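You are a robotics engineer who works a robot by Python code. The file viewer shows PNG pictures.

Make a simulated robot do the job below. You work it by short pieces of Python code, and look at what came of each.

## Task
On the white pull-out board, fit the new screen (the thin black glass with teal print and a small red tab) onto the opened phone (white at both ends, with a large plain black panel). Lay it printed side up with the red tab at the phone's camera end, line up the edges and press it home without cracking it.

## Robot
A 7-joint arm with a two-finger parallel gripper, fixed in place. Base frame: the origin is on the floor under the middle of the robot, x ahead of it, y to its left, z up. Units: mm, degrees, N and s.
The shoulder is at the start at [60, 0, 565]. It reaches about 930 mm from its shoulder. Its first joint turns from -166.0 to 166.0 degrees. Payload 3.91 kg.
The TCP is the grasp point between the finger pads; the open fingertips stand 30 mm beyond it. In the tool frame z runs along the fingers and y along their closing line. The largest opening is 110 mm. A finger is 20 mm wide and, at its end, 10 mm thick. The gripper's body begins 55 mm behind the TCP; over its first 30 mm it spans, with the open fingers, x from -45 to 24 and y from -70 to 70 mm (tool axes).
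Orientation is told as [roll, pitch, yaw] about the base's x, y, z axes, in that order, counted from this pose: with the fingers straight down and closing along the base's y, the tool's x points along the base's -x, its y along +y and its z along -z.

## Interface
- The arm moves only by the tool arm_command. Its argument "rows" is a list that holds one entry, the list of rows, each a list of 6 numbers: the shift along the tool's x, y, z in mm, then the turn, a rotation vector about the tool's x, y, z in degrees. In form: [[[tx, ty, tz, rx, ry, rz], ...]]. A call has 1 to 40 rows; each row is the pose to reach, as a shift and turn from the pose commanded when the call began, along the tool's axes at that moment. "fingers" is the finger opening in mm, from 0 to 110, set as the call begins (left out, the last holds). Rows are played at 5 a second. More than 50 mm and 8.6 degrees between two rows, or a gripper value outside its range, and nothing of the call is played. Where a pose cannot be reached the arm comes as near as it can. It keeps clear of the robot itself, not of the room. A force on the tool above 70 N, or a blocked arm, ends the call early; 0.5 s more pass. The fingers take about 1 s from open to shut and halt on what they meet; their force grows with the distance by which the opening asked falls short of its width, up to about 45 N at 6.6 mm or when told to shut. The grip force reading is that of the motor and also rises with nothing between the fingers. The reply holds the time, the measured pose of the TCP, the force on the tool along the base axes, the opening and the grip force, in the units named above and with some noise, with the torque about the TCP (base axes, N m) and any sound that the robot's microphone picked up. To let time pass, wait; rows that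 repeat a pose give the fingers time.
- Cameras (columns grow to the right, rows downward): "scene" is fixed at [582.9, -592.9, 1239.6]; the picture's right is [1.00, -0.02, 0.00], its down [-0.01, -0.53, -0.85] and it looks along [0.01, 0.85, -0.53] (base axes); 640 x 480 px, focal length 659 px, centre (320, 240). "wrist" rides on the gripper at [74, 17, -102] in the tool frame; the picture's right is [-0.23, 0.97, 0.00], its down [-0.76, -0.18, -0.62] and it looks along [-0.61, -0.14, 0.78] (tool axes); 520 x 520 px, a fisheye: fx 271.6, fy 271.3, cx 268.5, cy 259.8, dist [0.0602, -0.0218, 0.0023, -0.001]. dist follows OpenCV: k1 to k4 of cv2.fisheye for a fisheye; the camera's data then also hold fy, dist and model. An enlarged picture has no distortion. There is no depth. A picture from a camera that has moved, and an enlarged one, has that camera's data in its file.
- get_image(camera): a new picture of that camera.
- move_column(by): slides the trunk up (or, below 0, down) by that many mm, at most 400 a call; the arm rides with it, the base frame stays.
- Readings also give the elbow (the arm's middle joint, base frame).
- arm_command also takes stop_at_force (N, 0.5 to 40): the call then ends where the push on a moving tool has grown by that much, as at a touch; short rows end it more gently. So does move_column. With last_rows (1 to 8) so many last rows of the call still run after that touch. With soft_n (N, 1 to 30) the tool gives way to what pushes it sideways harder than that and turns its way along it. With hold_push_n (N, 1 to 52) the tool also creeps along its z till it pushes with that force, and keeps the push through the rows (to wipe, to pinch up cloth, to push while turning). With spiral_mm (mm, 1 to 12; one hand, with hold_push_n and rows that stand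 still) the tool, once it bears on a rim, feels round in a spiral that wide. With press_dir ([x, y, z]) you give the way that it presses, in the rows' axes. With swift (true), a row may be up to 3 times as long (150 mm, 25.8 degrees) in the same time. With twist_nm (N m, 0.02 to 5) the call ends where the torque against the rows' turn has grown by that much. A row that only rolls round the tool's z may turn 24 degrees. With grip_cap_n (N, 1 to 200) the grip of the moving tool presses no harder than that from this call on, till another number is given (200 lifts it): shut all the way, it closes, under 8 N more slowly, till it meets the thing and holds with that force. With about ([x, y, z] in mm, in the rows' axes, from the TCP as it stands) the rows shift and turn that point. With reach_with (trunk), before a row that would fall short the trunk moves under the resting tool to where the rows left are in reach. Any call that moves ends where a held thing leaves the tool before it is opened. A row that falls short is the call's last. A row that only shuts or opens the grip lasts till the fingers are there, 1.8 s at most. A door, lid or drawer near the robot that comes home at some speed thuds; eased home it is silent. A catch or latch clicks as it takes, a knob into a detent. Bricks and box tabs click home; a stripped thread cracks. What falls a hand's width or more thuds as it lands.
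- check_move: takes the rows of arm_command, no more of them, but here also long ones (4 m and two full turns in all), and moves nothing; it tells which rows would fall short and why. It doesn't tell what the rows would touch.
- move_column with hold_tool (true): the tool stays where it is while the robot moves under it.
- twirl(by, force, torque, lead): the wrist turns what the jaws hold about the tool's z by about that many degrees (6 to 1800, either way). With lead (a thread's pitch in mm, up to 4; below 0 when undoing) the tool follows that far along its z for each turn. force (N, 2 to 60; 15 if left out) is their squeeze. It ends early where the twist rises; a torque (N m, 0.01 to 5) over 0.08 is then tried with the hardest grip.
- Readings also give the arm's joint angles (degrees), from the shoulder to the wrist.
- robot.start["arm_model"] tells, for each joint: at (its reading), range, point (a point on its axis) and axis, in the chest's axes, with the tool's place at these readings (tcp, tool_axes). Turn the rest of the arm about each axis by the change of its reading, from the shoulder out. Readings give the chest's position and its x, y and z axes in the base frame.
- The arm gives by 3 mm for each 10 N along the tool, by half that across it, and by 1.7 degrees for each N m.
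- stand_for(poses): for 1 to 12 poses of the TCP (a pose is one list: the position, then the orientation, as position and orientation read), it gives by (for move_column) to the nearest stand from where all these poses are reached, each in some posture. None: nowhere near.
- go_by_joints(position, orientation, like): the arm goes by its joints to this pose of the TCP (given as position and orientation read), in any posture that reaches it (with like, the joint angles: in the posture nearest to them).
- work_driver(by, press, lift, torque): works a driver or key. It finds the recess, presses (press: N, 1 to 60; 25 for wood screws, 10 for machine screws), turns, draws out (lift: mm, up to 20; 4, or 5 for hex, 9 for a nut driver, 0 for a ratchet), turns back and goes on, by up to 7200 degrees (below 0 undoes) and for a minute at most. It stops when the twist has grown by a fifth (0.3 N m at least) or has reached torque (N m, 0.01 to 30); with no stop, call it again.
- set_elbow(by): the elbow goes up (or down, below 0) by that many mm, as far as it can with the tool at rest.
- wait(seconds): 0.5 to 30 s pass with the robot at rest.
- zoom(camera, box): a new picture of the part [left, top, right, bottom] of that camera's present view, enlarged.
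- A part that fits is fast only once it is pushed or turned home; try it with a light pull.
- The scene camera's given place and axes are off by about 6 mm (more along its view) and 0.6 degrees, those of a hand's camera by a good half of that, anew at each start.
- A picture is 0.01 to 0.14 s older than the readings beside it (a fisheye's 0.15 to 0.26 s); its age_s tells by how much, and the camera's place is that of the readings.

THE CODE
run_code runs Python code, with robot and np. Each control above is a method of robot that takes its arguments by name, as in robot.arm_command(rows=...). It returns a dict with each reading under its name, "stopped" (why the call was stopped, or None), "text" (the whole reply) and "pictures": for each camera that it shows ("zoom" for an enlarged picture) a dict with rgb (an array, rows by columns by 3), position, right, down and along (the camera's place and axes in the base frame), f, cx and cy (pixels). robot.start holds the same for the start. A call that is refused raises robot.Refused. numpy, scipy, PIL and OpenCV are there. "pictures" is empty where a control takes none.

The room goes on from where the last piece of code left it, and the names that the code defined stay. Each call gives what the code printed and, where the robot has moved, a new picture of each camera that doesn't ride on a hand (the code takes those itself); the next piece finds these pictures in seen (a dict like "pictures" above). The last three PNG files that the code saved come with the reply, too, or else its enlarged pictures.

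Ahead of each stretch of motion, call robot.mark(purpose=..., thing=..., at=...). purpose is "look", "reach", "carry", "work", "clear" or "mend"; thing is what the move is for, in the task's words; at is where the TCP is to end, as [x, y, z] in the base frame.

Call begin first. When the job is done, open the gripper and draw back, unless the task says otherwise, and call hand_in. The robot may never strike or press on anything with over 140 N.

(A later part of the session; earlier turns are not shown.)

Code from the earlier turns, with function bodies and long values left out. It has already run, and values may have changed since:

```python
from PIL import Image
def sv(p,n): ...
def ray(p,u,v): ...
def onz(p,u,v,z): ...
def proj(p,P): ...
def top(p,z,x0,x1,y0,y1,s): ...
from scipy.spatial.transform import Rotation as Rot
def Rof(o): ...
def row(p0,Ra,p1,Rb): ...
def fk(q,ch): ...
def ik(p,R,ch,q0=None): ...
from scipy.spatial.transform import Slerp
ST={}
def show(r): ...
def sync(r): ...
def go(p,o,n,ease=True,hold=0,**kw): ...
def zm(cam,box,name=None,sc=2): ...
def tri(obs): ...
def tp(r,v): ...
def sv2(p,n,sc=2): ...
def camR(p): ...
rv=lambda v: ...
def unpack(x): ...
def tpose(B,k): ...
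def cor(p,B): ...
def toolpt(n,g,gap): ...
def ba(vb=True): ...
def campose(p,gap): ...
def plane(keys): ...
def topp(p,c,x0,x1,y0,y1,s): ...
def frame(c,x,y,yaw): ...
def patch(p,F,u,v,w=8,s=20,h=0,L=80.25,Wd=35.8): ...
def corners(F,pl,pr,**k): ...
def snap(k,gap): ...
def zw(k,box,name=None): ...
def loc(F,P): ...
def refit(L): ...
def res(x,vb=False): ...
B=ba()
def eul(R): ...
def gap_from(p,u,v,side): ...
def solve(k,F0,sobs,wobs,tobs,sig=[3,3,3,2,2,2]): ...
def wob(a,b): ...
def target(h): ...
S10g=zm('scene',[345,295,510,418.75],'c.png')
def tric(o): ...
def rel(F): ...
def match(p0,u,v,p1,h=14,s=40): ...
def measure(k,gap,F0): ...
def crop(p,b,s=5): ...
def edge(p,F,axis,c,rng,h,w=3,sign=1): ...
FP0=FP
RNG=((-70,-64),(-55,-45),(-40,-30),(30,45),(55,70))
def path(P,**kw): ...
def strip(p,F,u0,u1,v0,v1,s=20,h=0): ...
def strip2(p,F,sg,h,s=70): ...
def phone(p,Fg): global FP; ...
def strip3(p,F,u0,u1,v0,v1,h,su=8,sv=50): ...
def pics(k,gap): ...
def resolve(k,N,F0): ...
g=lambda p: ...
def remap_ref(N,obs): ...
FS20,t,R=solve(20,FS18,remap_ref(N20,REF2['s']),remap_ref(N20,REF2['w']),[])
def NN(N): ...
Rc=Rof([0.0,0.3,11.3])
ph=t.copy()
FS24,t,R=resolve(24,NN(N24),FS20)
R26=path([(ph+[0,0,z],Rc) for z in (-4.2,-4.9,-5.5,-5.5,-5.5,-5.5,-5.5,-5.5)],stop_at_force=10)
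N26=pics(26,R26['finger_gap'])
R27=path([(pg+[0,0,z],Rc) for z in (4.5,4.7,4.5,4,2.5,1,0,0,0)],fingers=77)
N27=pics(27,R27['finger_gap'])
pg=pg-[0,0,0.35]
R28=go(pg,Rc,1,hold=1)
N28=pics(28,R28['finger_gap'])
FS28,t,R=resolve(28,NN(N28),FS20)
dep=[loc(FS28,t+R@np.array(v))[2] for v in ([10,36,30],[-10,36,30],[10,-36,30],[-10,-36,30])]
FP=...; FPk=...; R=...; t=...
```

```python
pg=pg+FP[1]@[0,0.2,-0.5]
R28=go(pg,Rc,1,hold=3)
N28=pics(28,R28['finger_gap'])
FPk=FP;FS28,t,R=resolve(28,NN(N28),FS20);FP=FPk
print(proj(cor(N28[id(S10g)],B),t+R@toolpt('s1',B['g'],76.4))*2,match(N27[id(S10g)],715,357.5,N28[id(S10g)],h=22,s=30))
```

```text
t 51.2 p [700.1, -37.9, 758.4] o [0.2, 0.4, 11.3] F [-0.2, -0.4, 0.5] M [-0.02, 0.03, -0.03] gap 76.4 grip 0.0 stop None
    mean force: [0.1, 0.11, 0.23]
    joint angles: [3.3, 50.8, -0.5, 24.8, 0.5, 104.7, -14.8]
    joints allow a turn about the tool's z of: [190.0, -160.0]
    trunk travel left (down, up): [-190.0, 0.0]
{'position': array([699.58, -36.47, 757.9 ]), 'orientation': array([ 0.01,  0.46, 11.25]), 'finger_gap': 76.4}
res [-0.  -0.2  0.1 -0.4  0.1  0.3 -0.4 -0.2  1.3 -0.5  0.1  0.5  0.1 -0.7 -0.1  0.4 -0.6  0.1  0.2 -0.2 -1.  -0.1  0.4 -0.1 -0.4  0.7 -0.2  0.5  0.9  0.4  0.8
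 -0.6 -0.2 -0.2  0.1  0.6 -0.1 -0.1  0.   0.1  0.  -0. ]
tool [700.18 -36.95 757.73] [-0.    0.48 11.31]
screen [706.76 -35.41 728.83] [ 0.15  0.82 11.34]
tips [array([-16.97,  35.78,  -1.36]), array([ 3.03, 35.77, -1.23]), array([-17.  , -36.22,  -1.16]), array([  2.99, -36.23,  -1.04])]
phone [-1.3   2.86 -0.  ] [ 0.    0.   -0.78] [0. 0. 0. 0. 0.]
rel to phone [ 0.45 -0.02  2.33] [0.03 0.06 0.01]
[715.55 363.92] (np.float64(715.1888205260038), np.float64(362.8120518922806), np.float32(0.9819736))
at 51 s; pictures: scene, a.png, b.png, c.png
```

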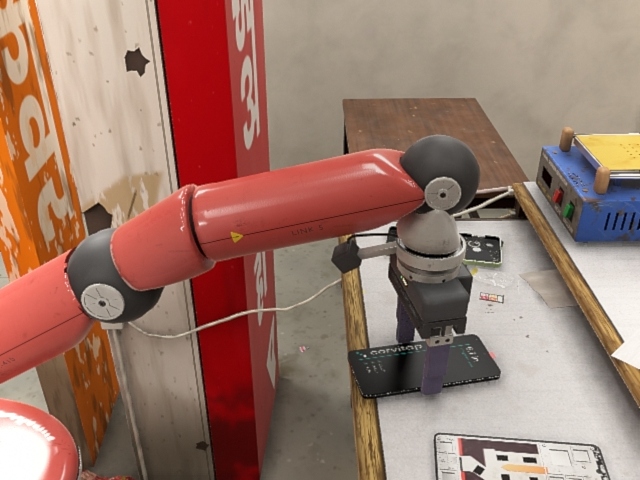

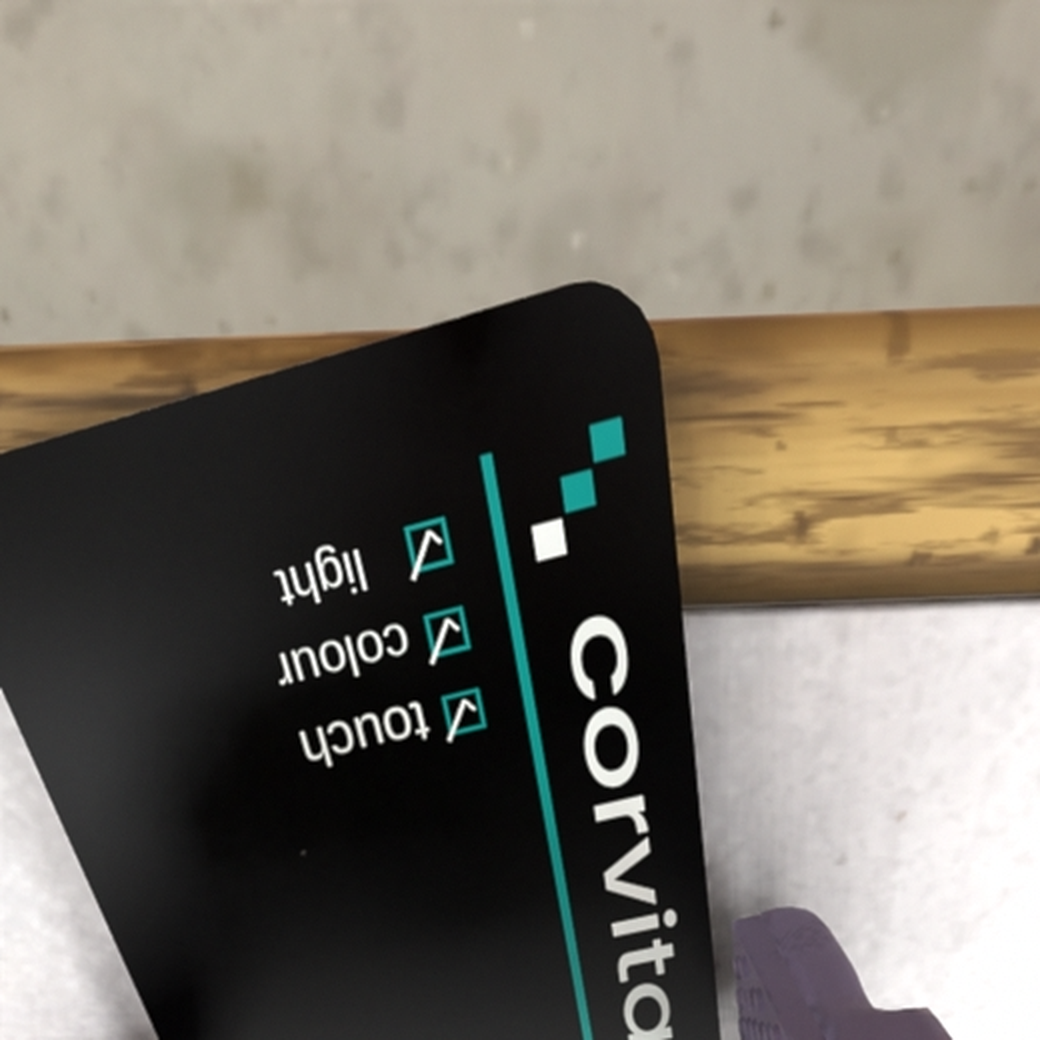

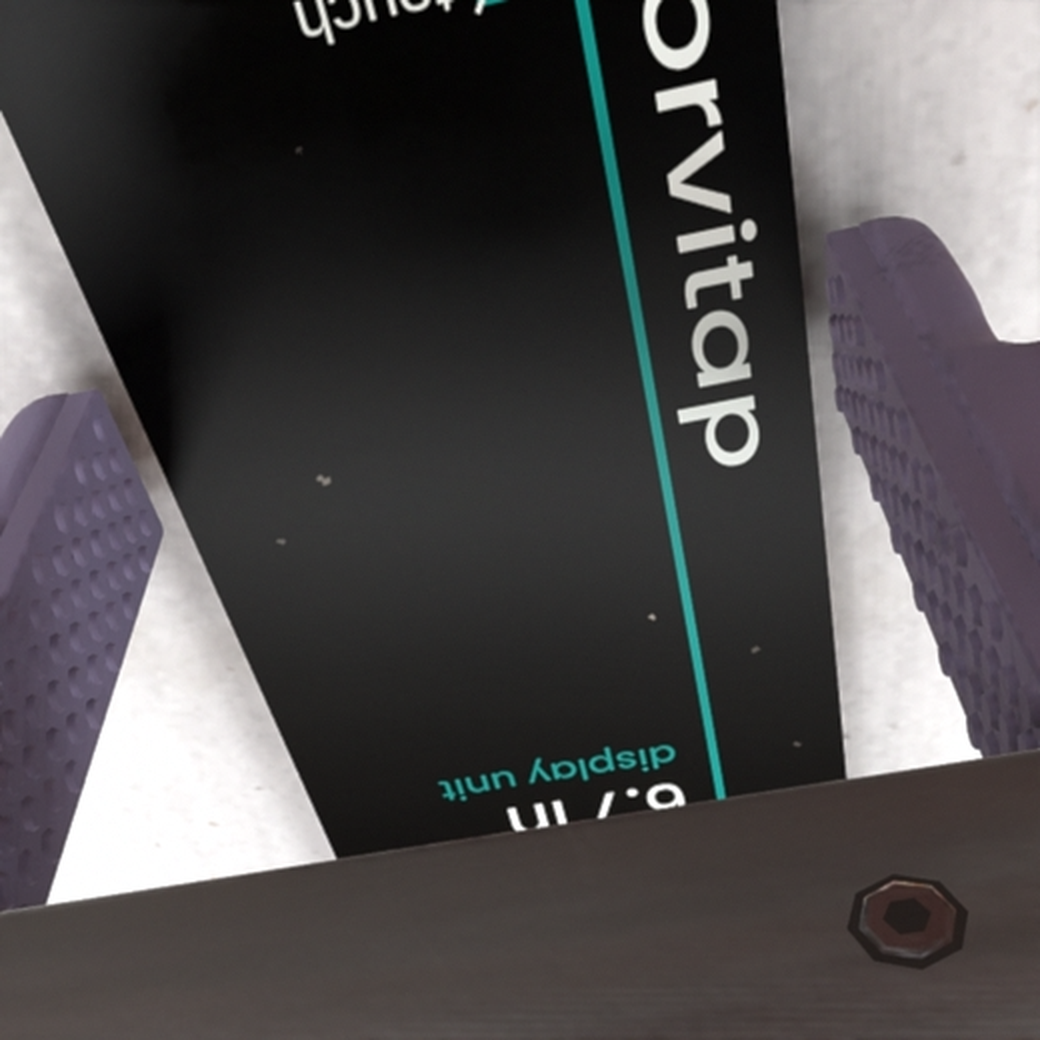

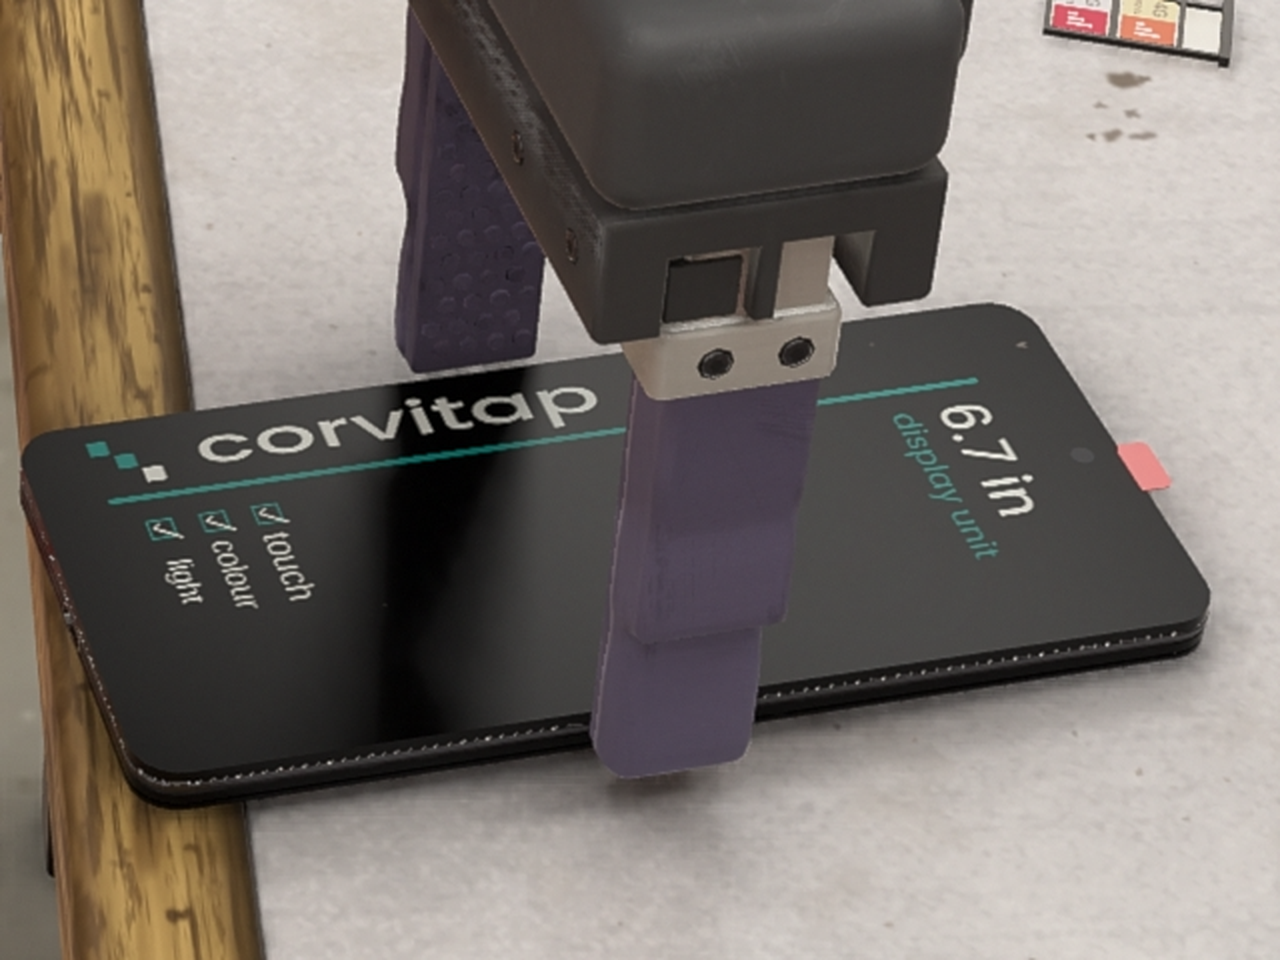

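```python
pg=pg+[0,0,0.35]
robot.mark(purpose='work',thing='new screen (light pull to check the fit)',at=[float(x) for x in pg+[0,0,3]])
r=go(pg,Rc,1,hold=1,fingers=70)
if r['grip_force']>3 and 'heard' not in r['text']:
    r=go(pg+[0,0,3],Rc,4,hold=3)
N29=pics(29,r['finger_gap'])
FPk=FP;FS29,t,R=resolve(29,NN(N29),FS20);FP=FPk
print('screen rose',loc(FS28,FS29[0]))
for F,N in ((FS28,N28),(FS29,N29)): print([edge(N[id(S10g)],F,1,-36,r_,-7.3,w=4,sign=-1) for r_ in RNG])
```

```text
t 52.2 p [699.8, -37.6, 758.6] o [-0.1, 0.2, 11.3] F [0.0, -0.3, 0.8] M [0.0, 0.01, -0.03] gap 71.3 grip 11.7 stop None
    joint angles: [3.2, 49.8, -0.6, 26.6, 0.4, 103.5, -14.8]
    joints allow a turn about the tool's z of: [190.0, -160.0]
    trunk travel left (down, up): [-190.0, 0.0]
t 53.3 p [698.9, -37.2, 760.8] o [-0.1, 0.2, 11.3] F [0.0, -0.3, 1.3] M [-0.01, 0.01, -0.03] gap 69.6 grip 0.1 stop stopped in row 5: the held thing left the tool; the commanded pose is now the measured one
    joint angles: [3.2, 50.5, -0.6, 24.8, 0.4, 104.7, -14.8]
    joints allow a turn about the tool's z of: [190.0, -160.0]
    trunk travel left (down, up): [-190.0, 0.0]
    stopped in row 5: the held thing left the tool; the commanded pose is now the measured one
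{'position': array([699.3 , -37.87, 761.79]), 'orientation': array([-0.13,  0.2 , 11.22]), 'finger_gap': 69.6}
res [ 0.1 -0.2  0.1 -0.6  0.2  0.4 -0.5 -0.   1.2 -0.4  0.4  0.5  0.  -0.7 -0.3  0.3 -0.4  0.2  0.2 -0.6 -0.9 -0.2  0.1  0.  -0.4  0.8  0.2  0.6  1.1  0.3  0.9
  1.5 -2.5 -0.2  0.   1.2 -0.2 -0.7  0.   0.1  0.  -0.1]
tool [700.01 -36.63 759.77] [-0.16  0.2  11.34]
screen [706.38 -37.25 728.87] [ 0.18  0.83 11.27]
tips [array([-16.29,  37.76,   0.48]), array([ 3.71, 37.78,  0.7 ]), array([-16.2 , -34.24,   0.9 ]), array([  3.8 , -34.21,   1.12])]
phone [-1.98  1.19 -0.  ] [ 0.    0.   -0.86] [-0.1  -0.15 -0.15 -0.2  -0.2 ]
rel to phone [ 0.36 -0.07  2.37] [0.06 0.06 0.02]
screen rose [-0.73 -1.73  0.04]
[-36.0, -35.95, -35.95, -35.9, -35.85]
[-35.95, -35.95, -35.95, -35.85, -35.8]
at 53 s; pictures: scene, a.png, b.png, c.png
```

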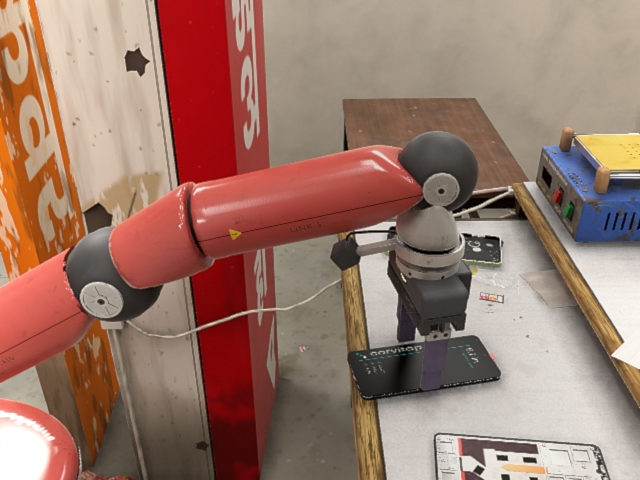

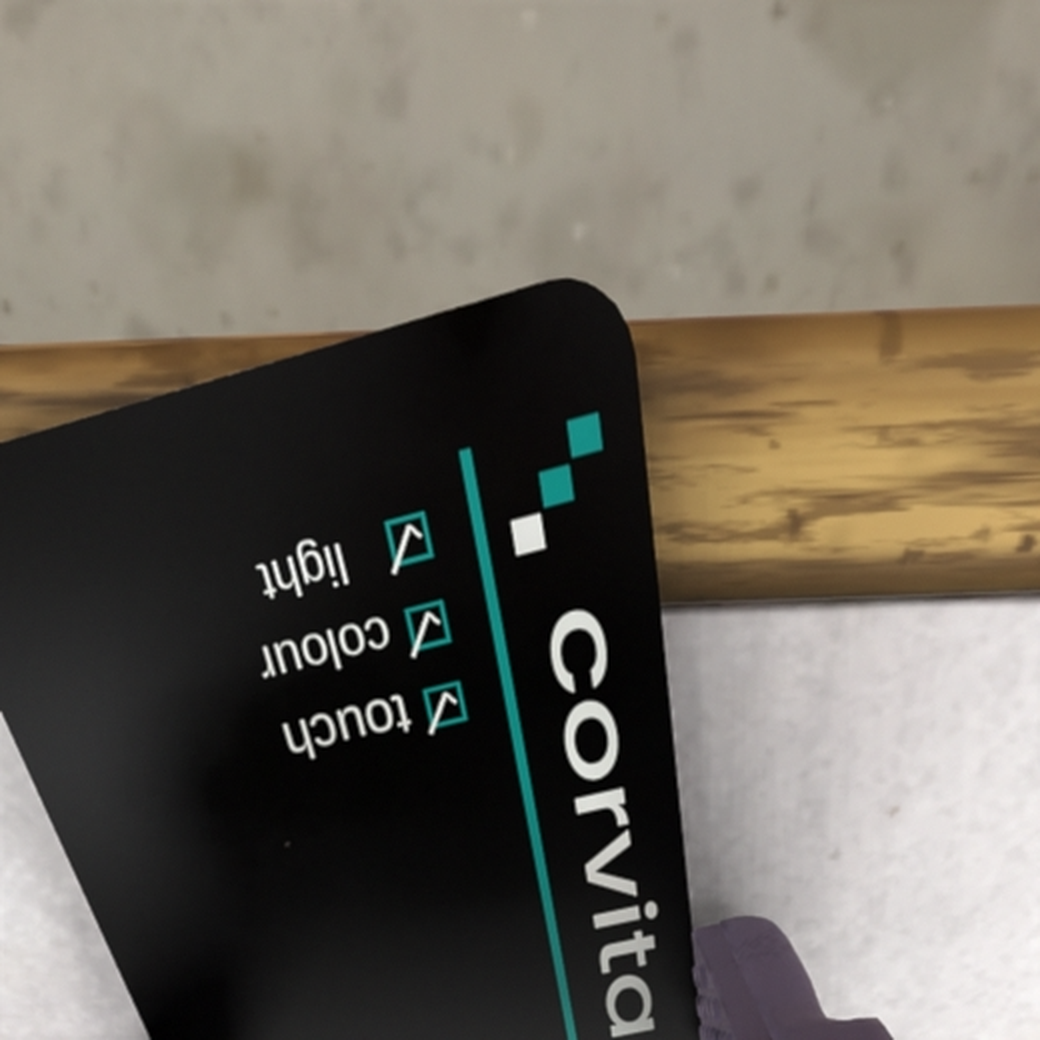

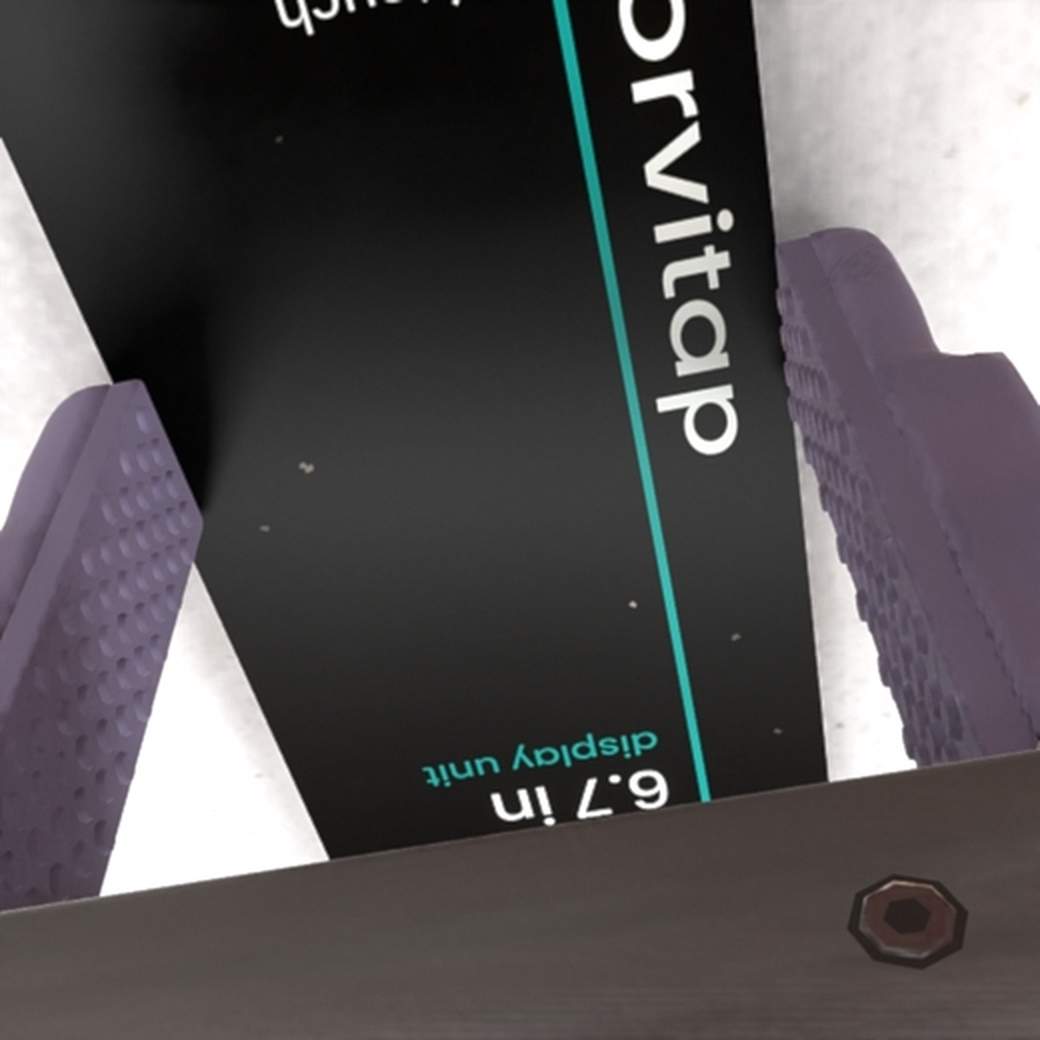

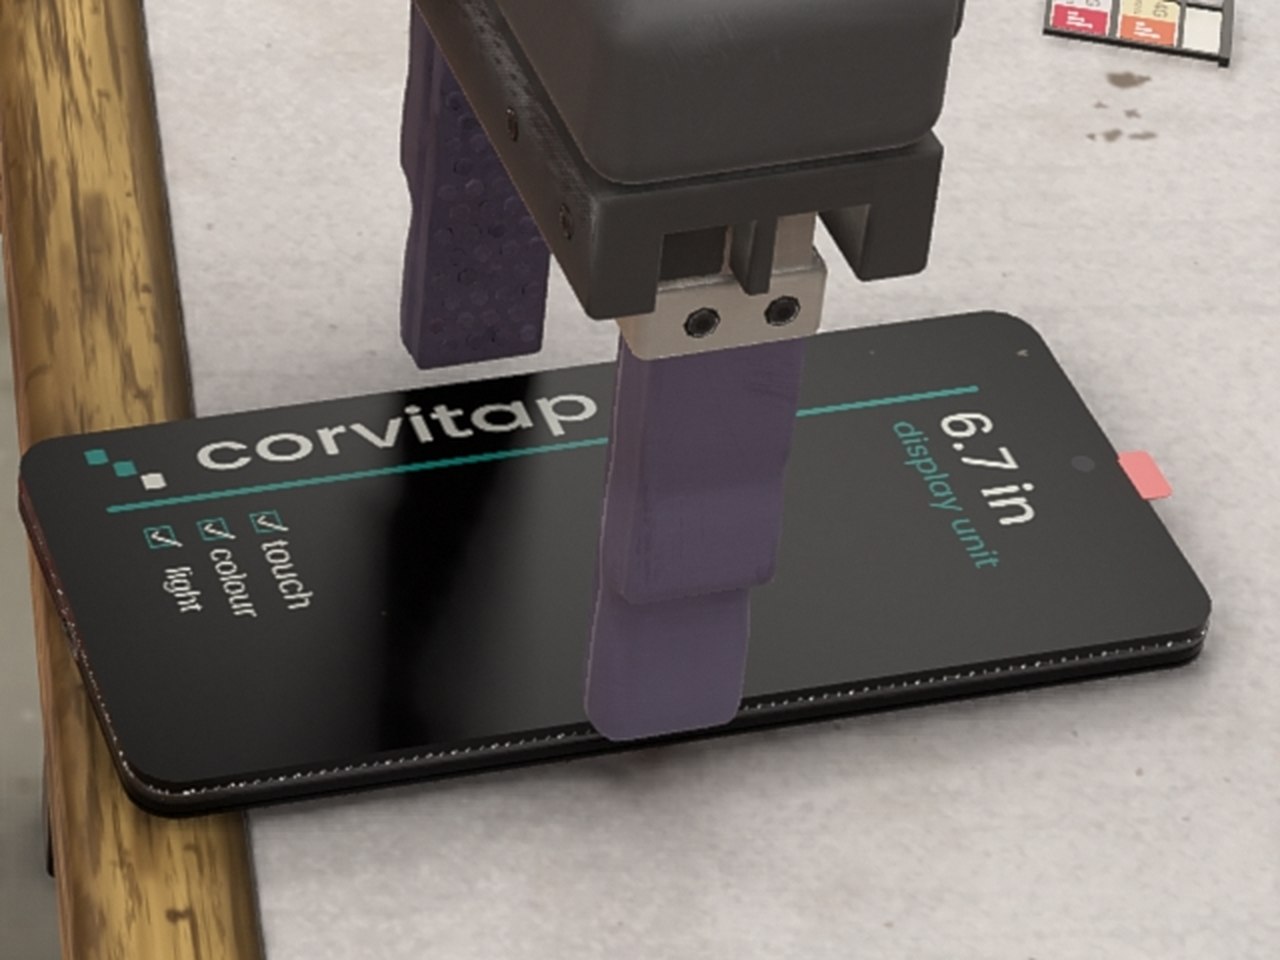

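```python
robot.mark(purpose='clear',thing='phone with its new screen',at=[570,-20,850])
p0=ST['p'].copy();Ra_=ST['R'].copy();pe=np.array([570,-20,850.]);Re=Rof([0,-8,5])
sl=Slerp([0,1],Rot.from_matrix([Ra_,Re]));p1=p0+[-18,0,45]
P=[]
for i in range(1,9):
    s=i/8;s=s*s*(3-2*s);P.append(((1-s)**2*p0+2*s*(1-s)*p1+s*s*pe,sl(s).as_matrix()))
c=robot.check_move(rows=[[row(p0,Ra_,p,R_) for p,R_ in P]])['text'];print(c);assert 'every row' in c
r=path(P,fingers=110)
Fz=zm('scene',[345,300,510,423.75],'a.png')
F1=zm('scene',[343,345,423,405]);F2=zm('scene',[432,332,512,392])
Image.fromarray(np.hstack([g(F1),g(F2)])).save('b.png')
Fw=zm('wrist',[180,160,330,310],'c.png')
```

```text
every row is in reach
t 55.9 p [572.6, -19.4, 850.4] o [0.2, -8.1, 5.0] F [0.5, 1.0, -0.7] M [0.02, -0.02, 0.0] gap 109.6 grip 0.1 stop None
    joint angles: [2.0, 16.3, -1.0, 68.3, 1.6, 87.5, -8.0]
    joints allow a turn about the tool's z of: [190.0, -170.0]
    trunk travel left (down, up): [-190.0, 0.0]
at 56 s; pictures: scene, a.png, b.png, c.png
```

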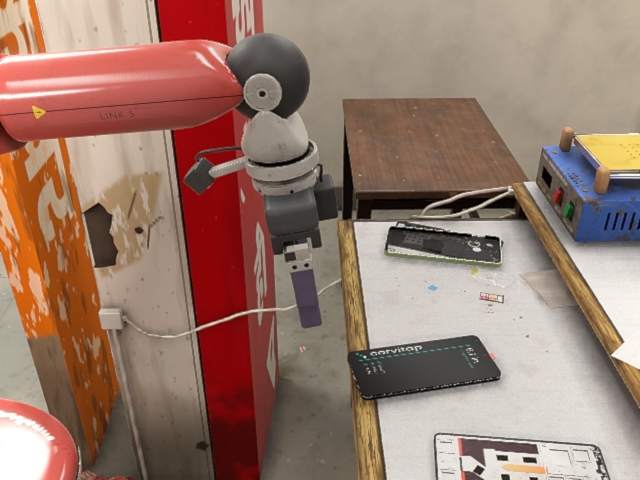

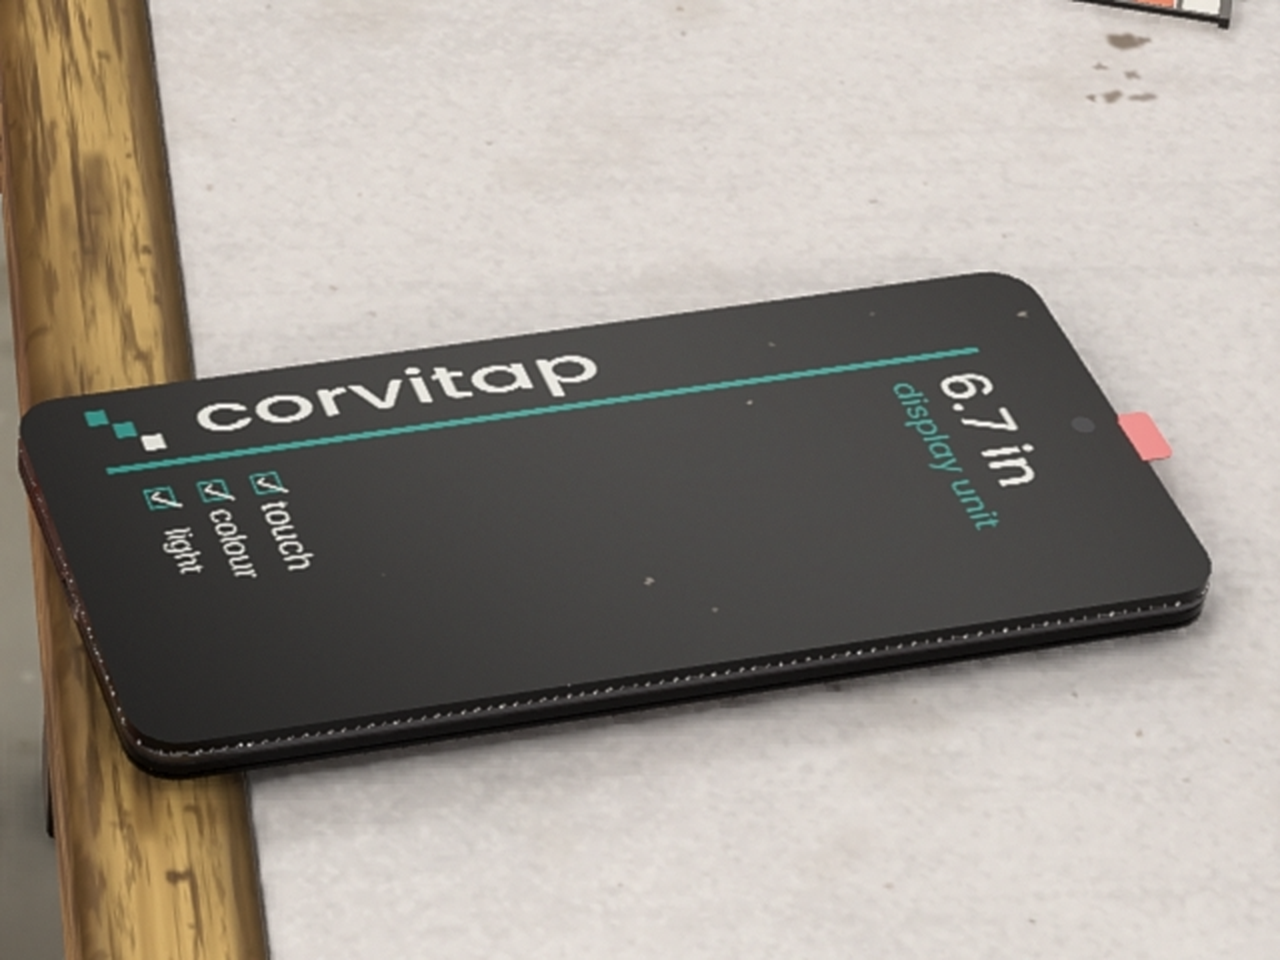

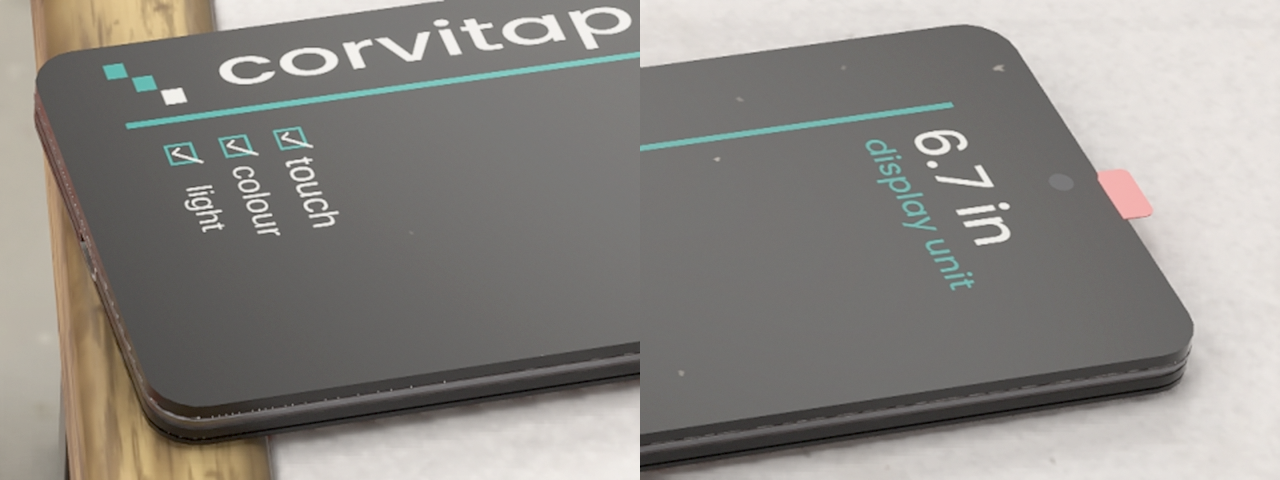

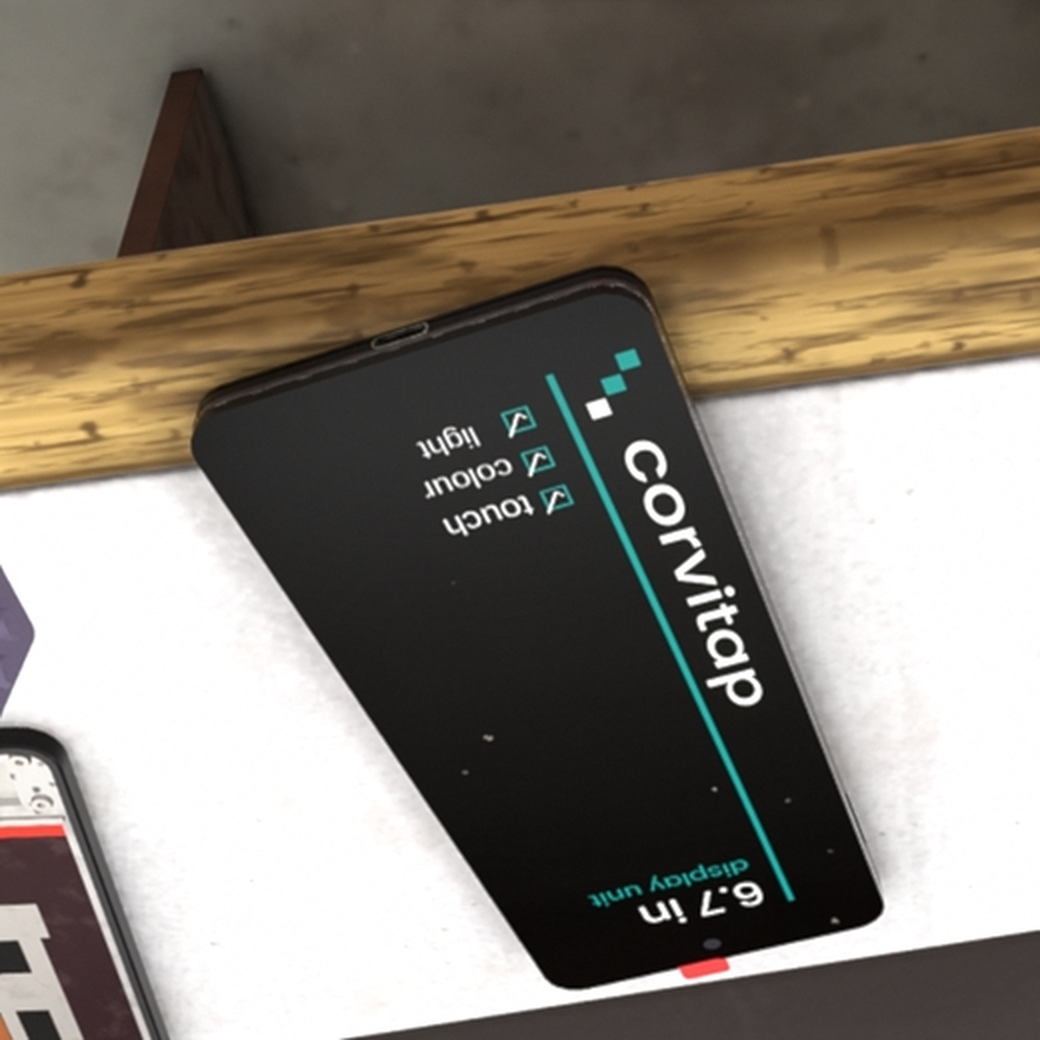

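Request:
hand_in()

```text
Handed in.
```

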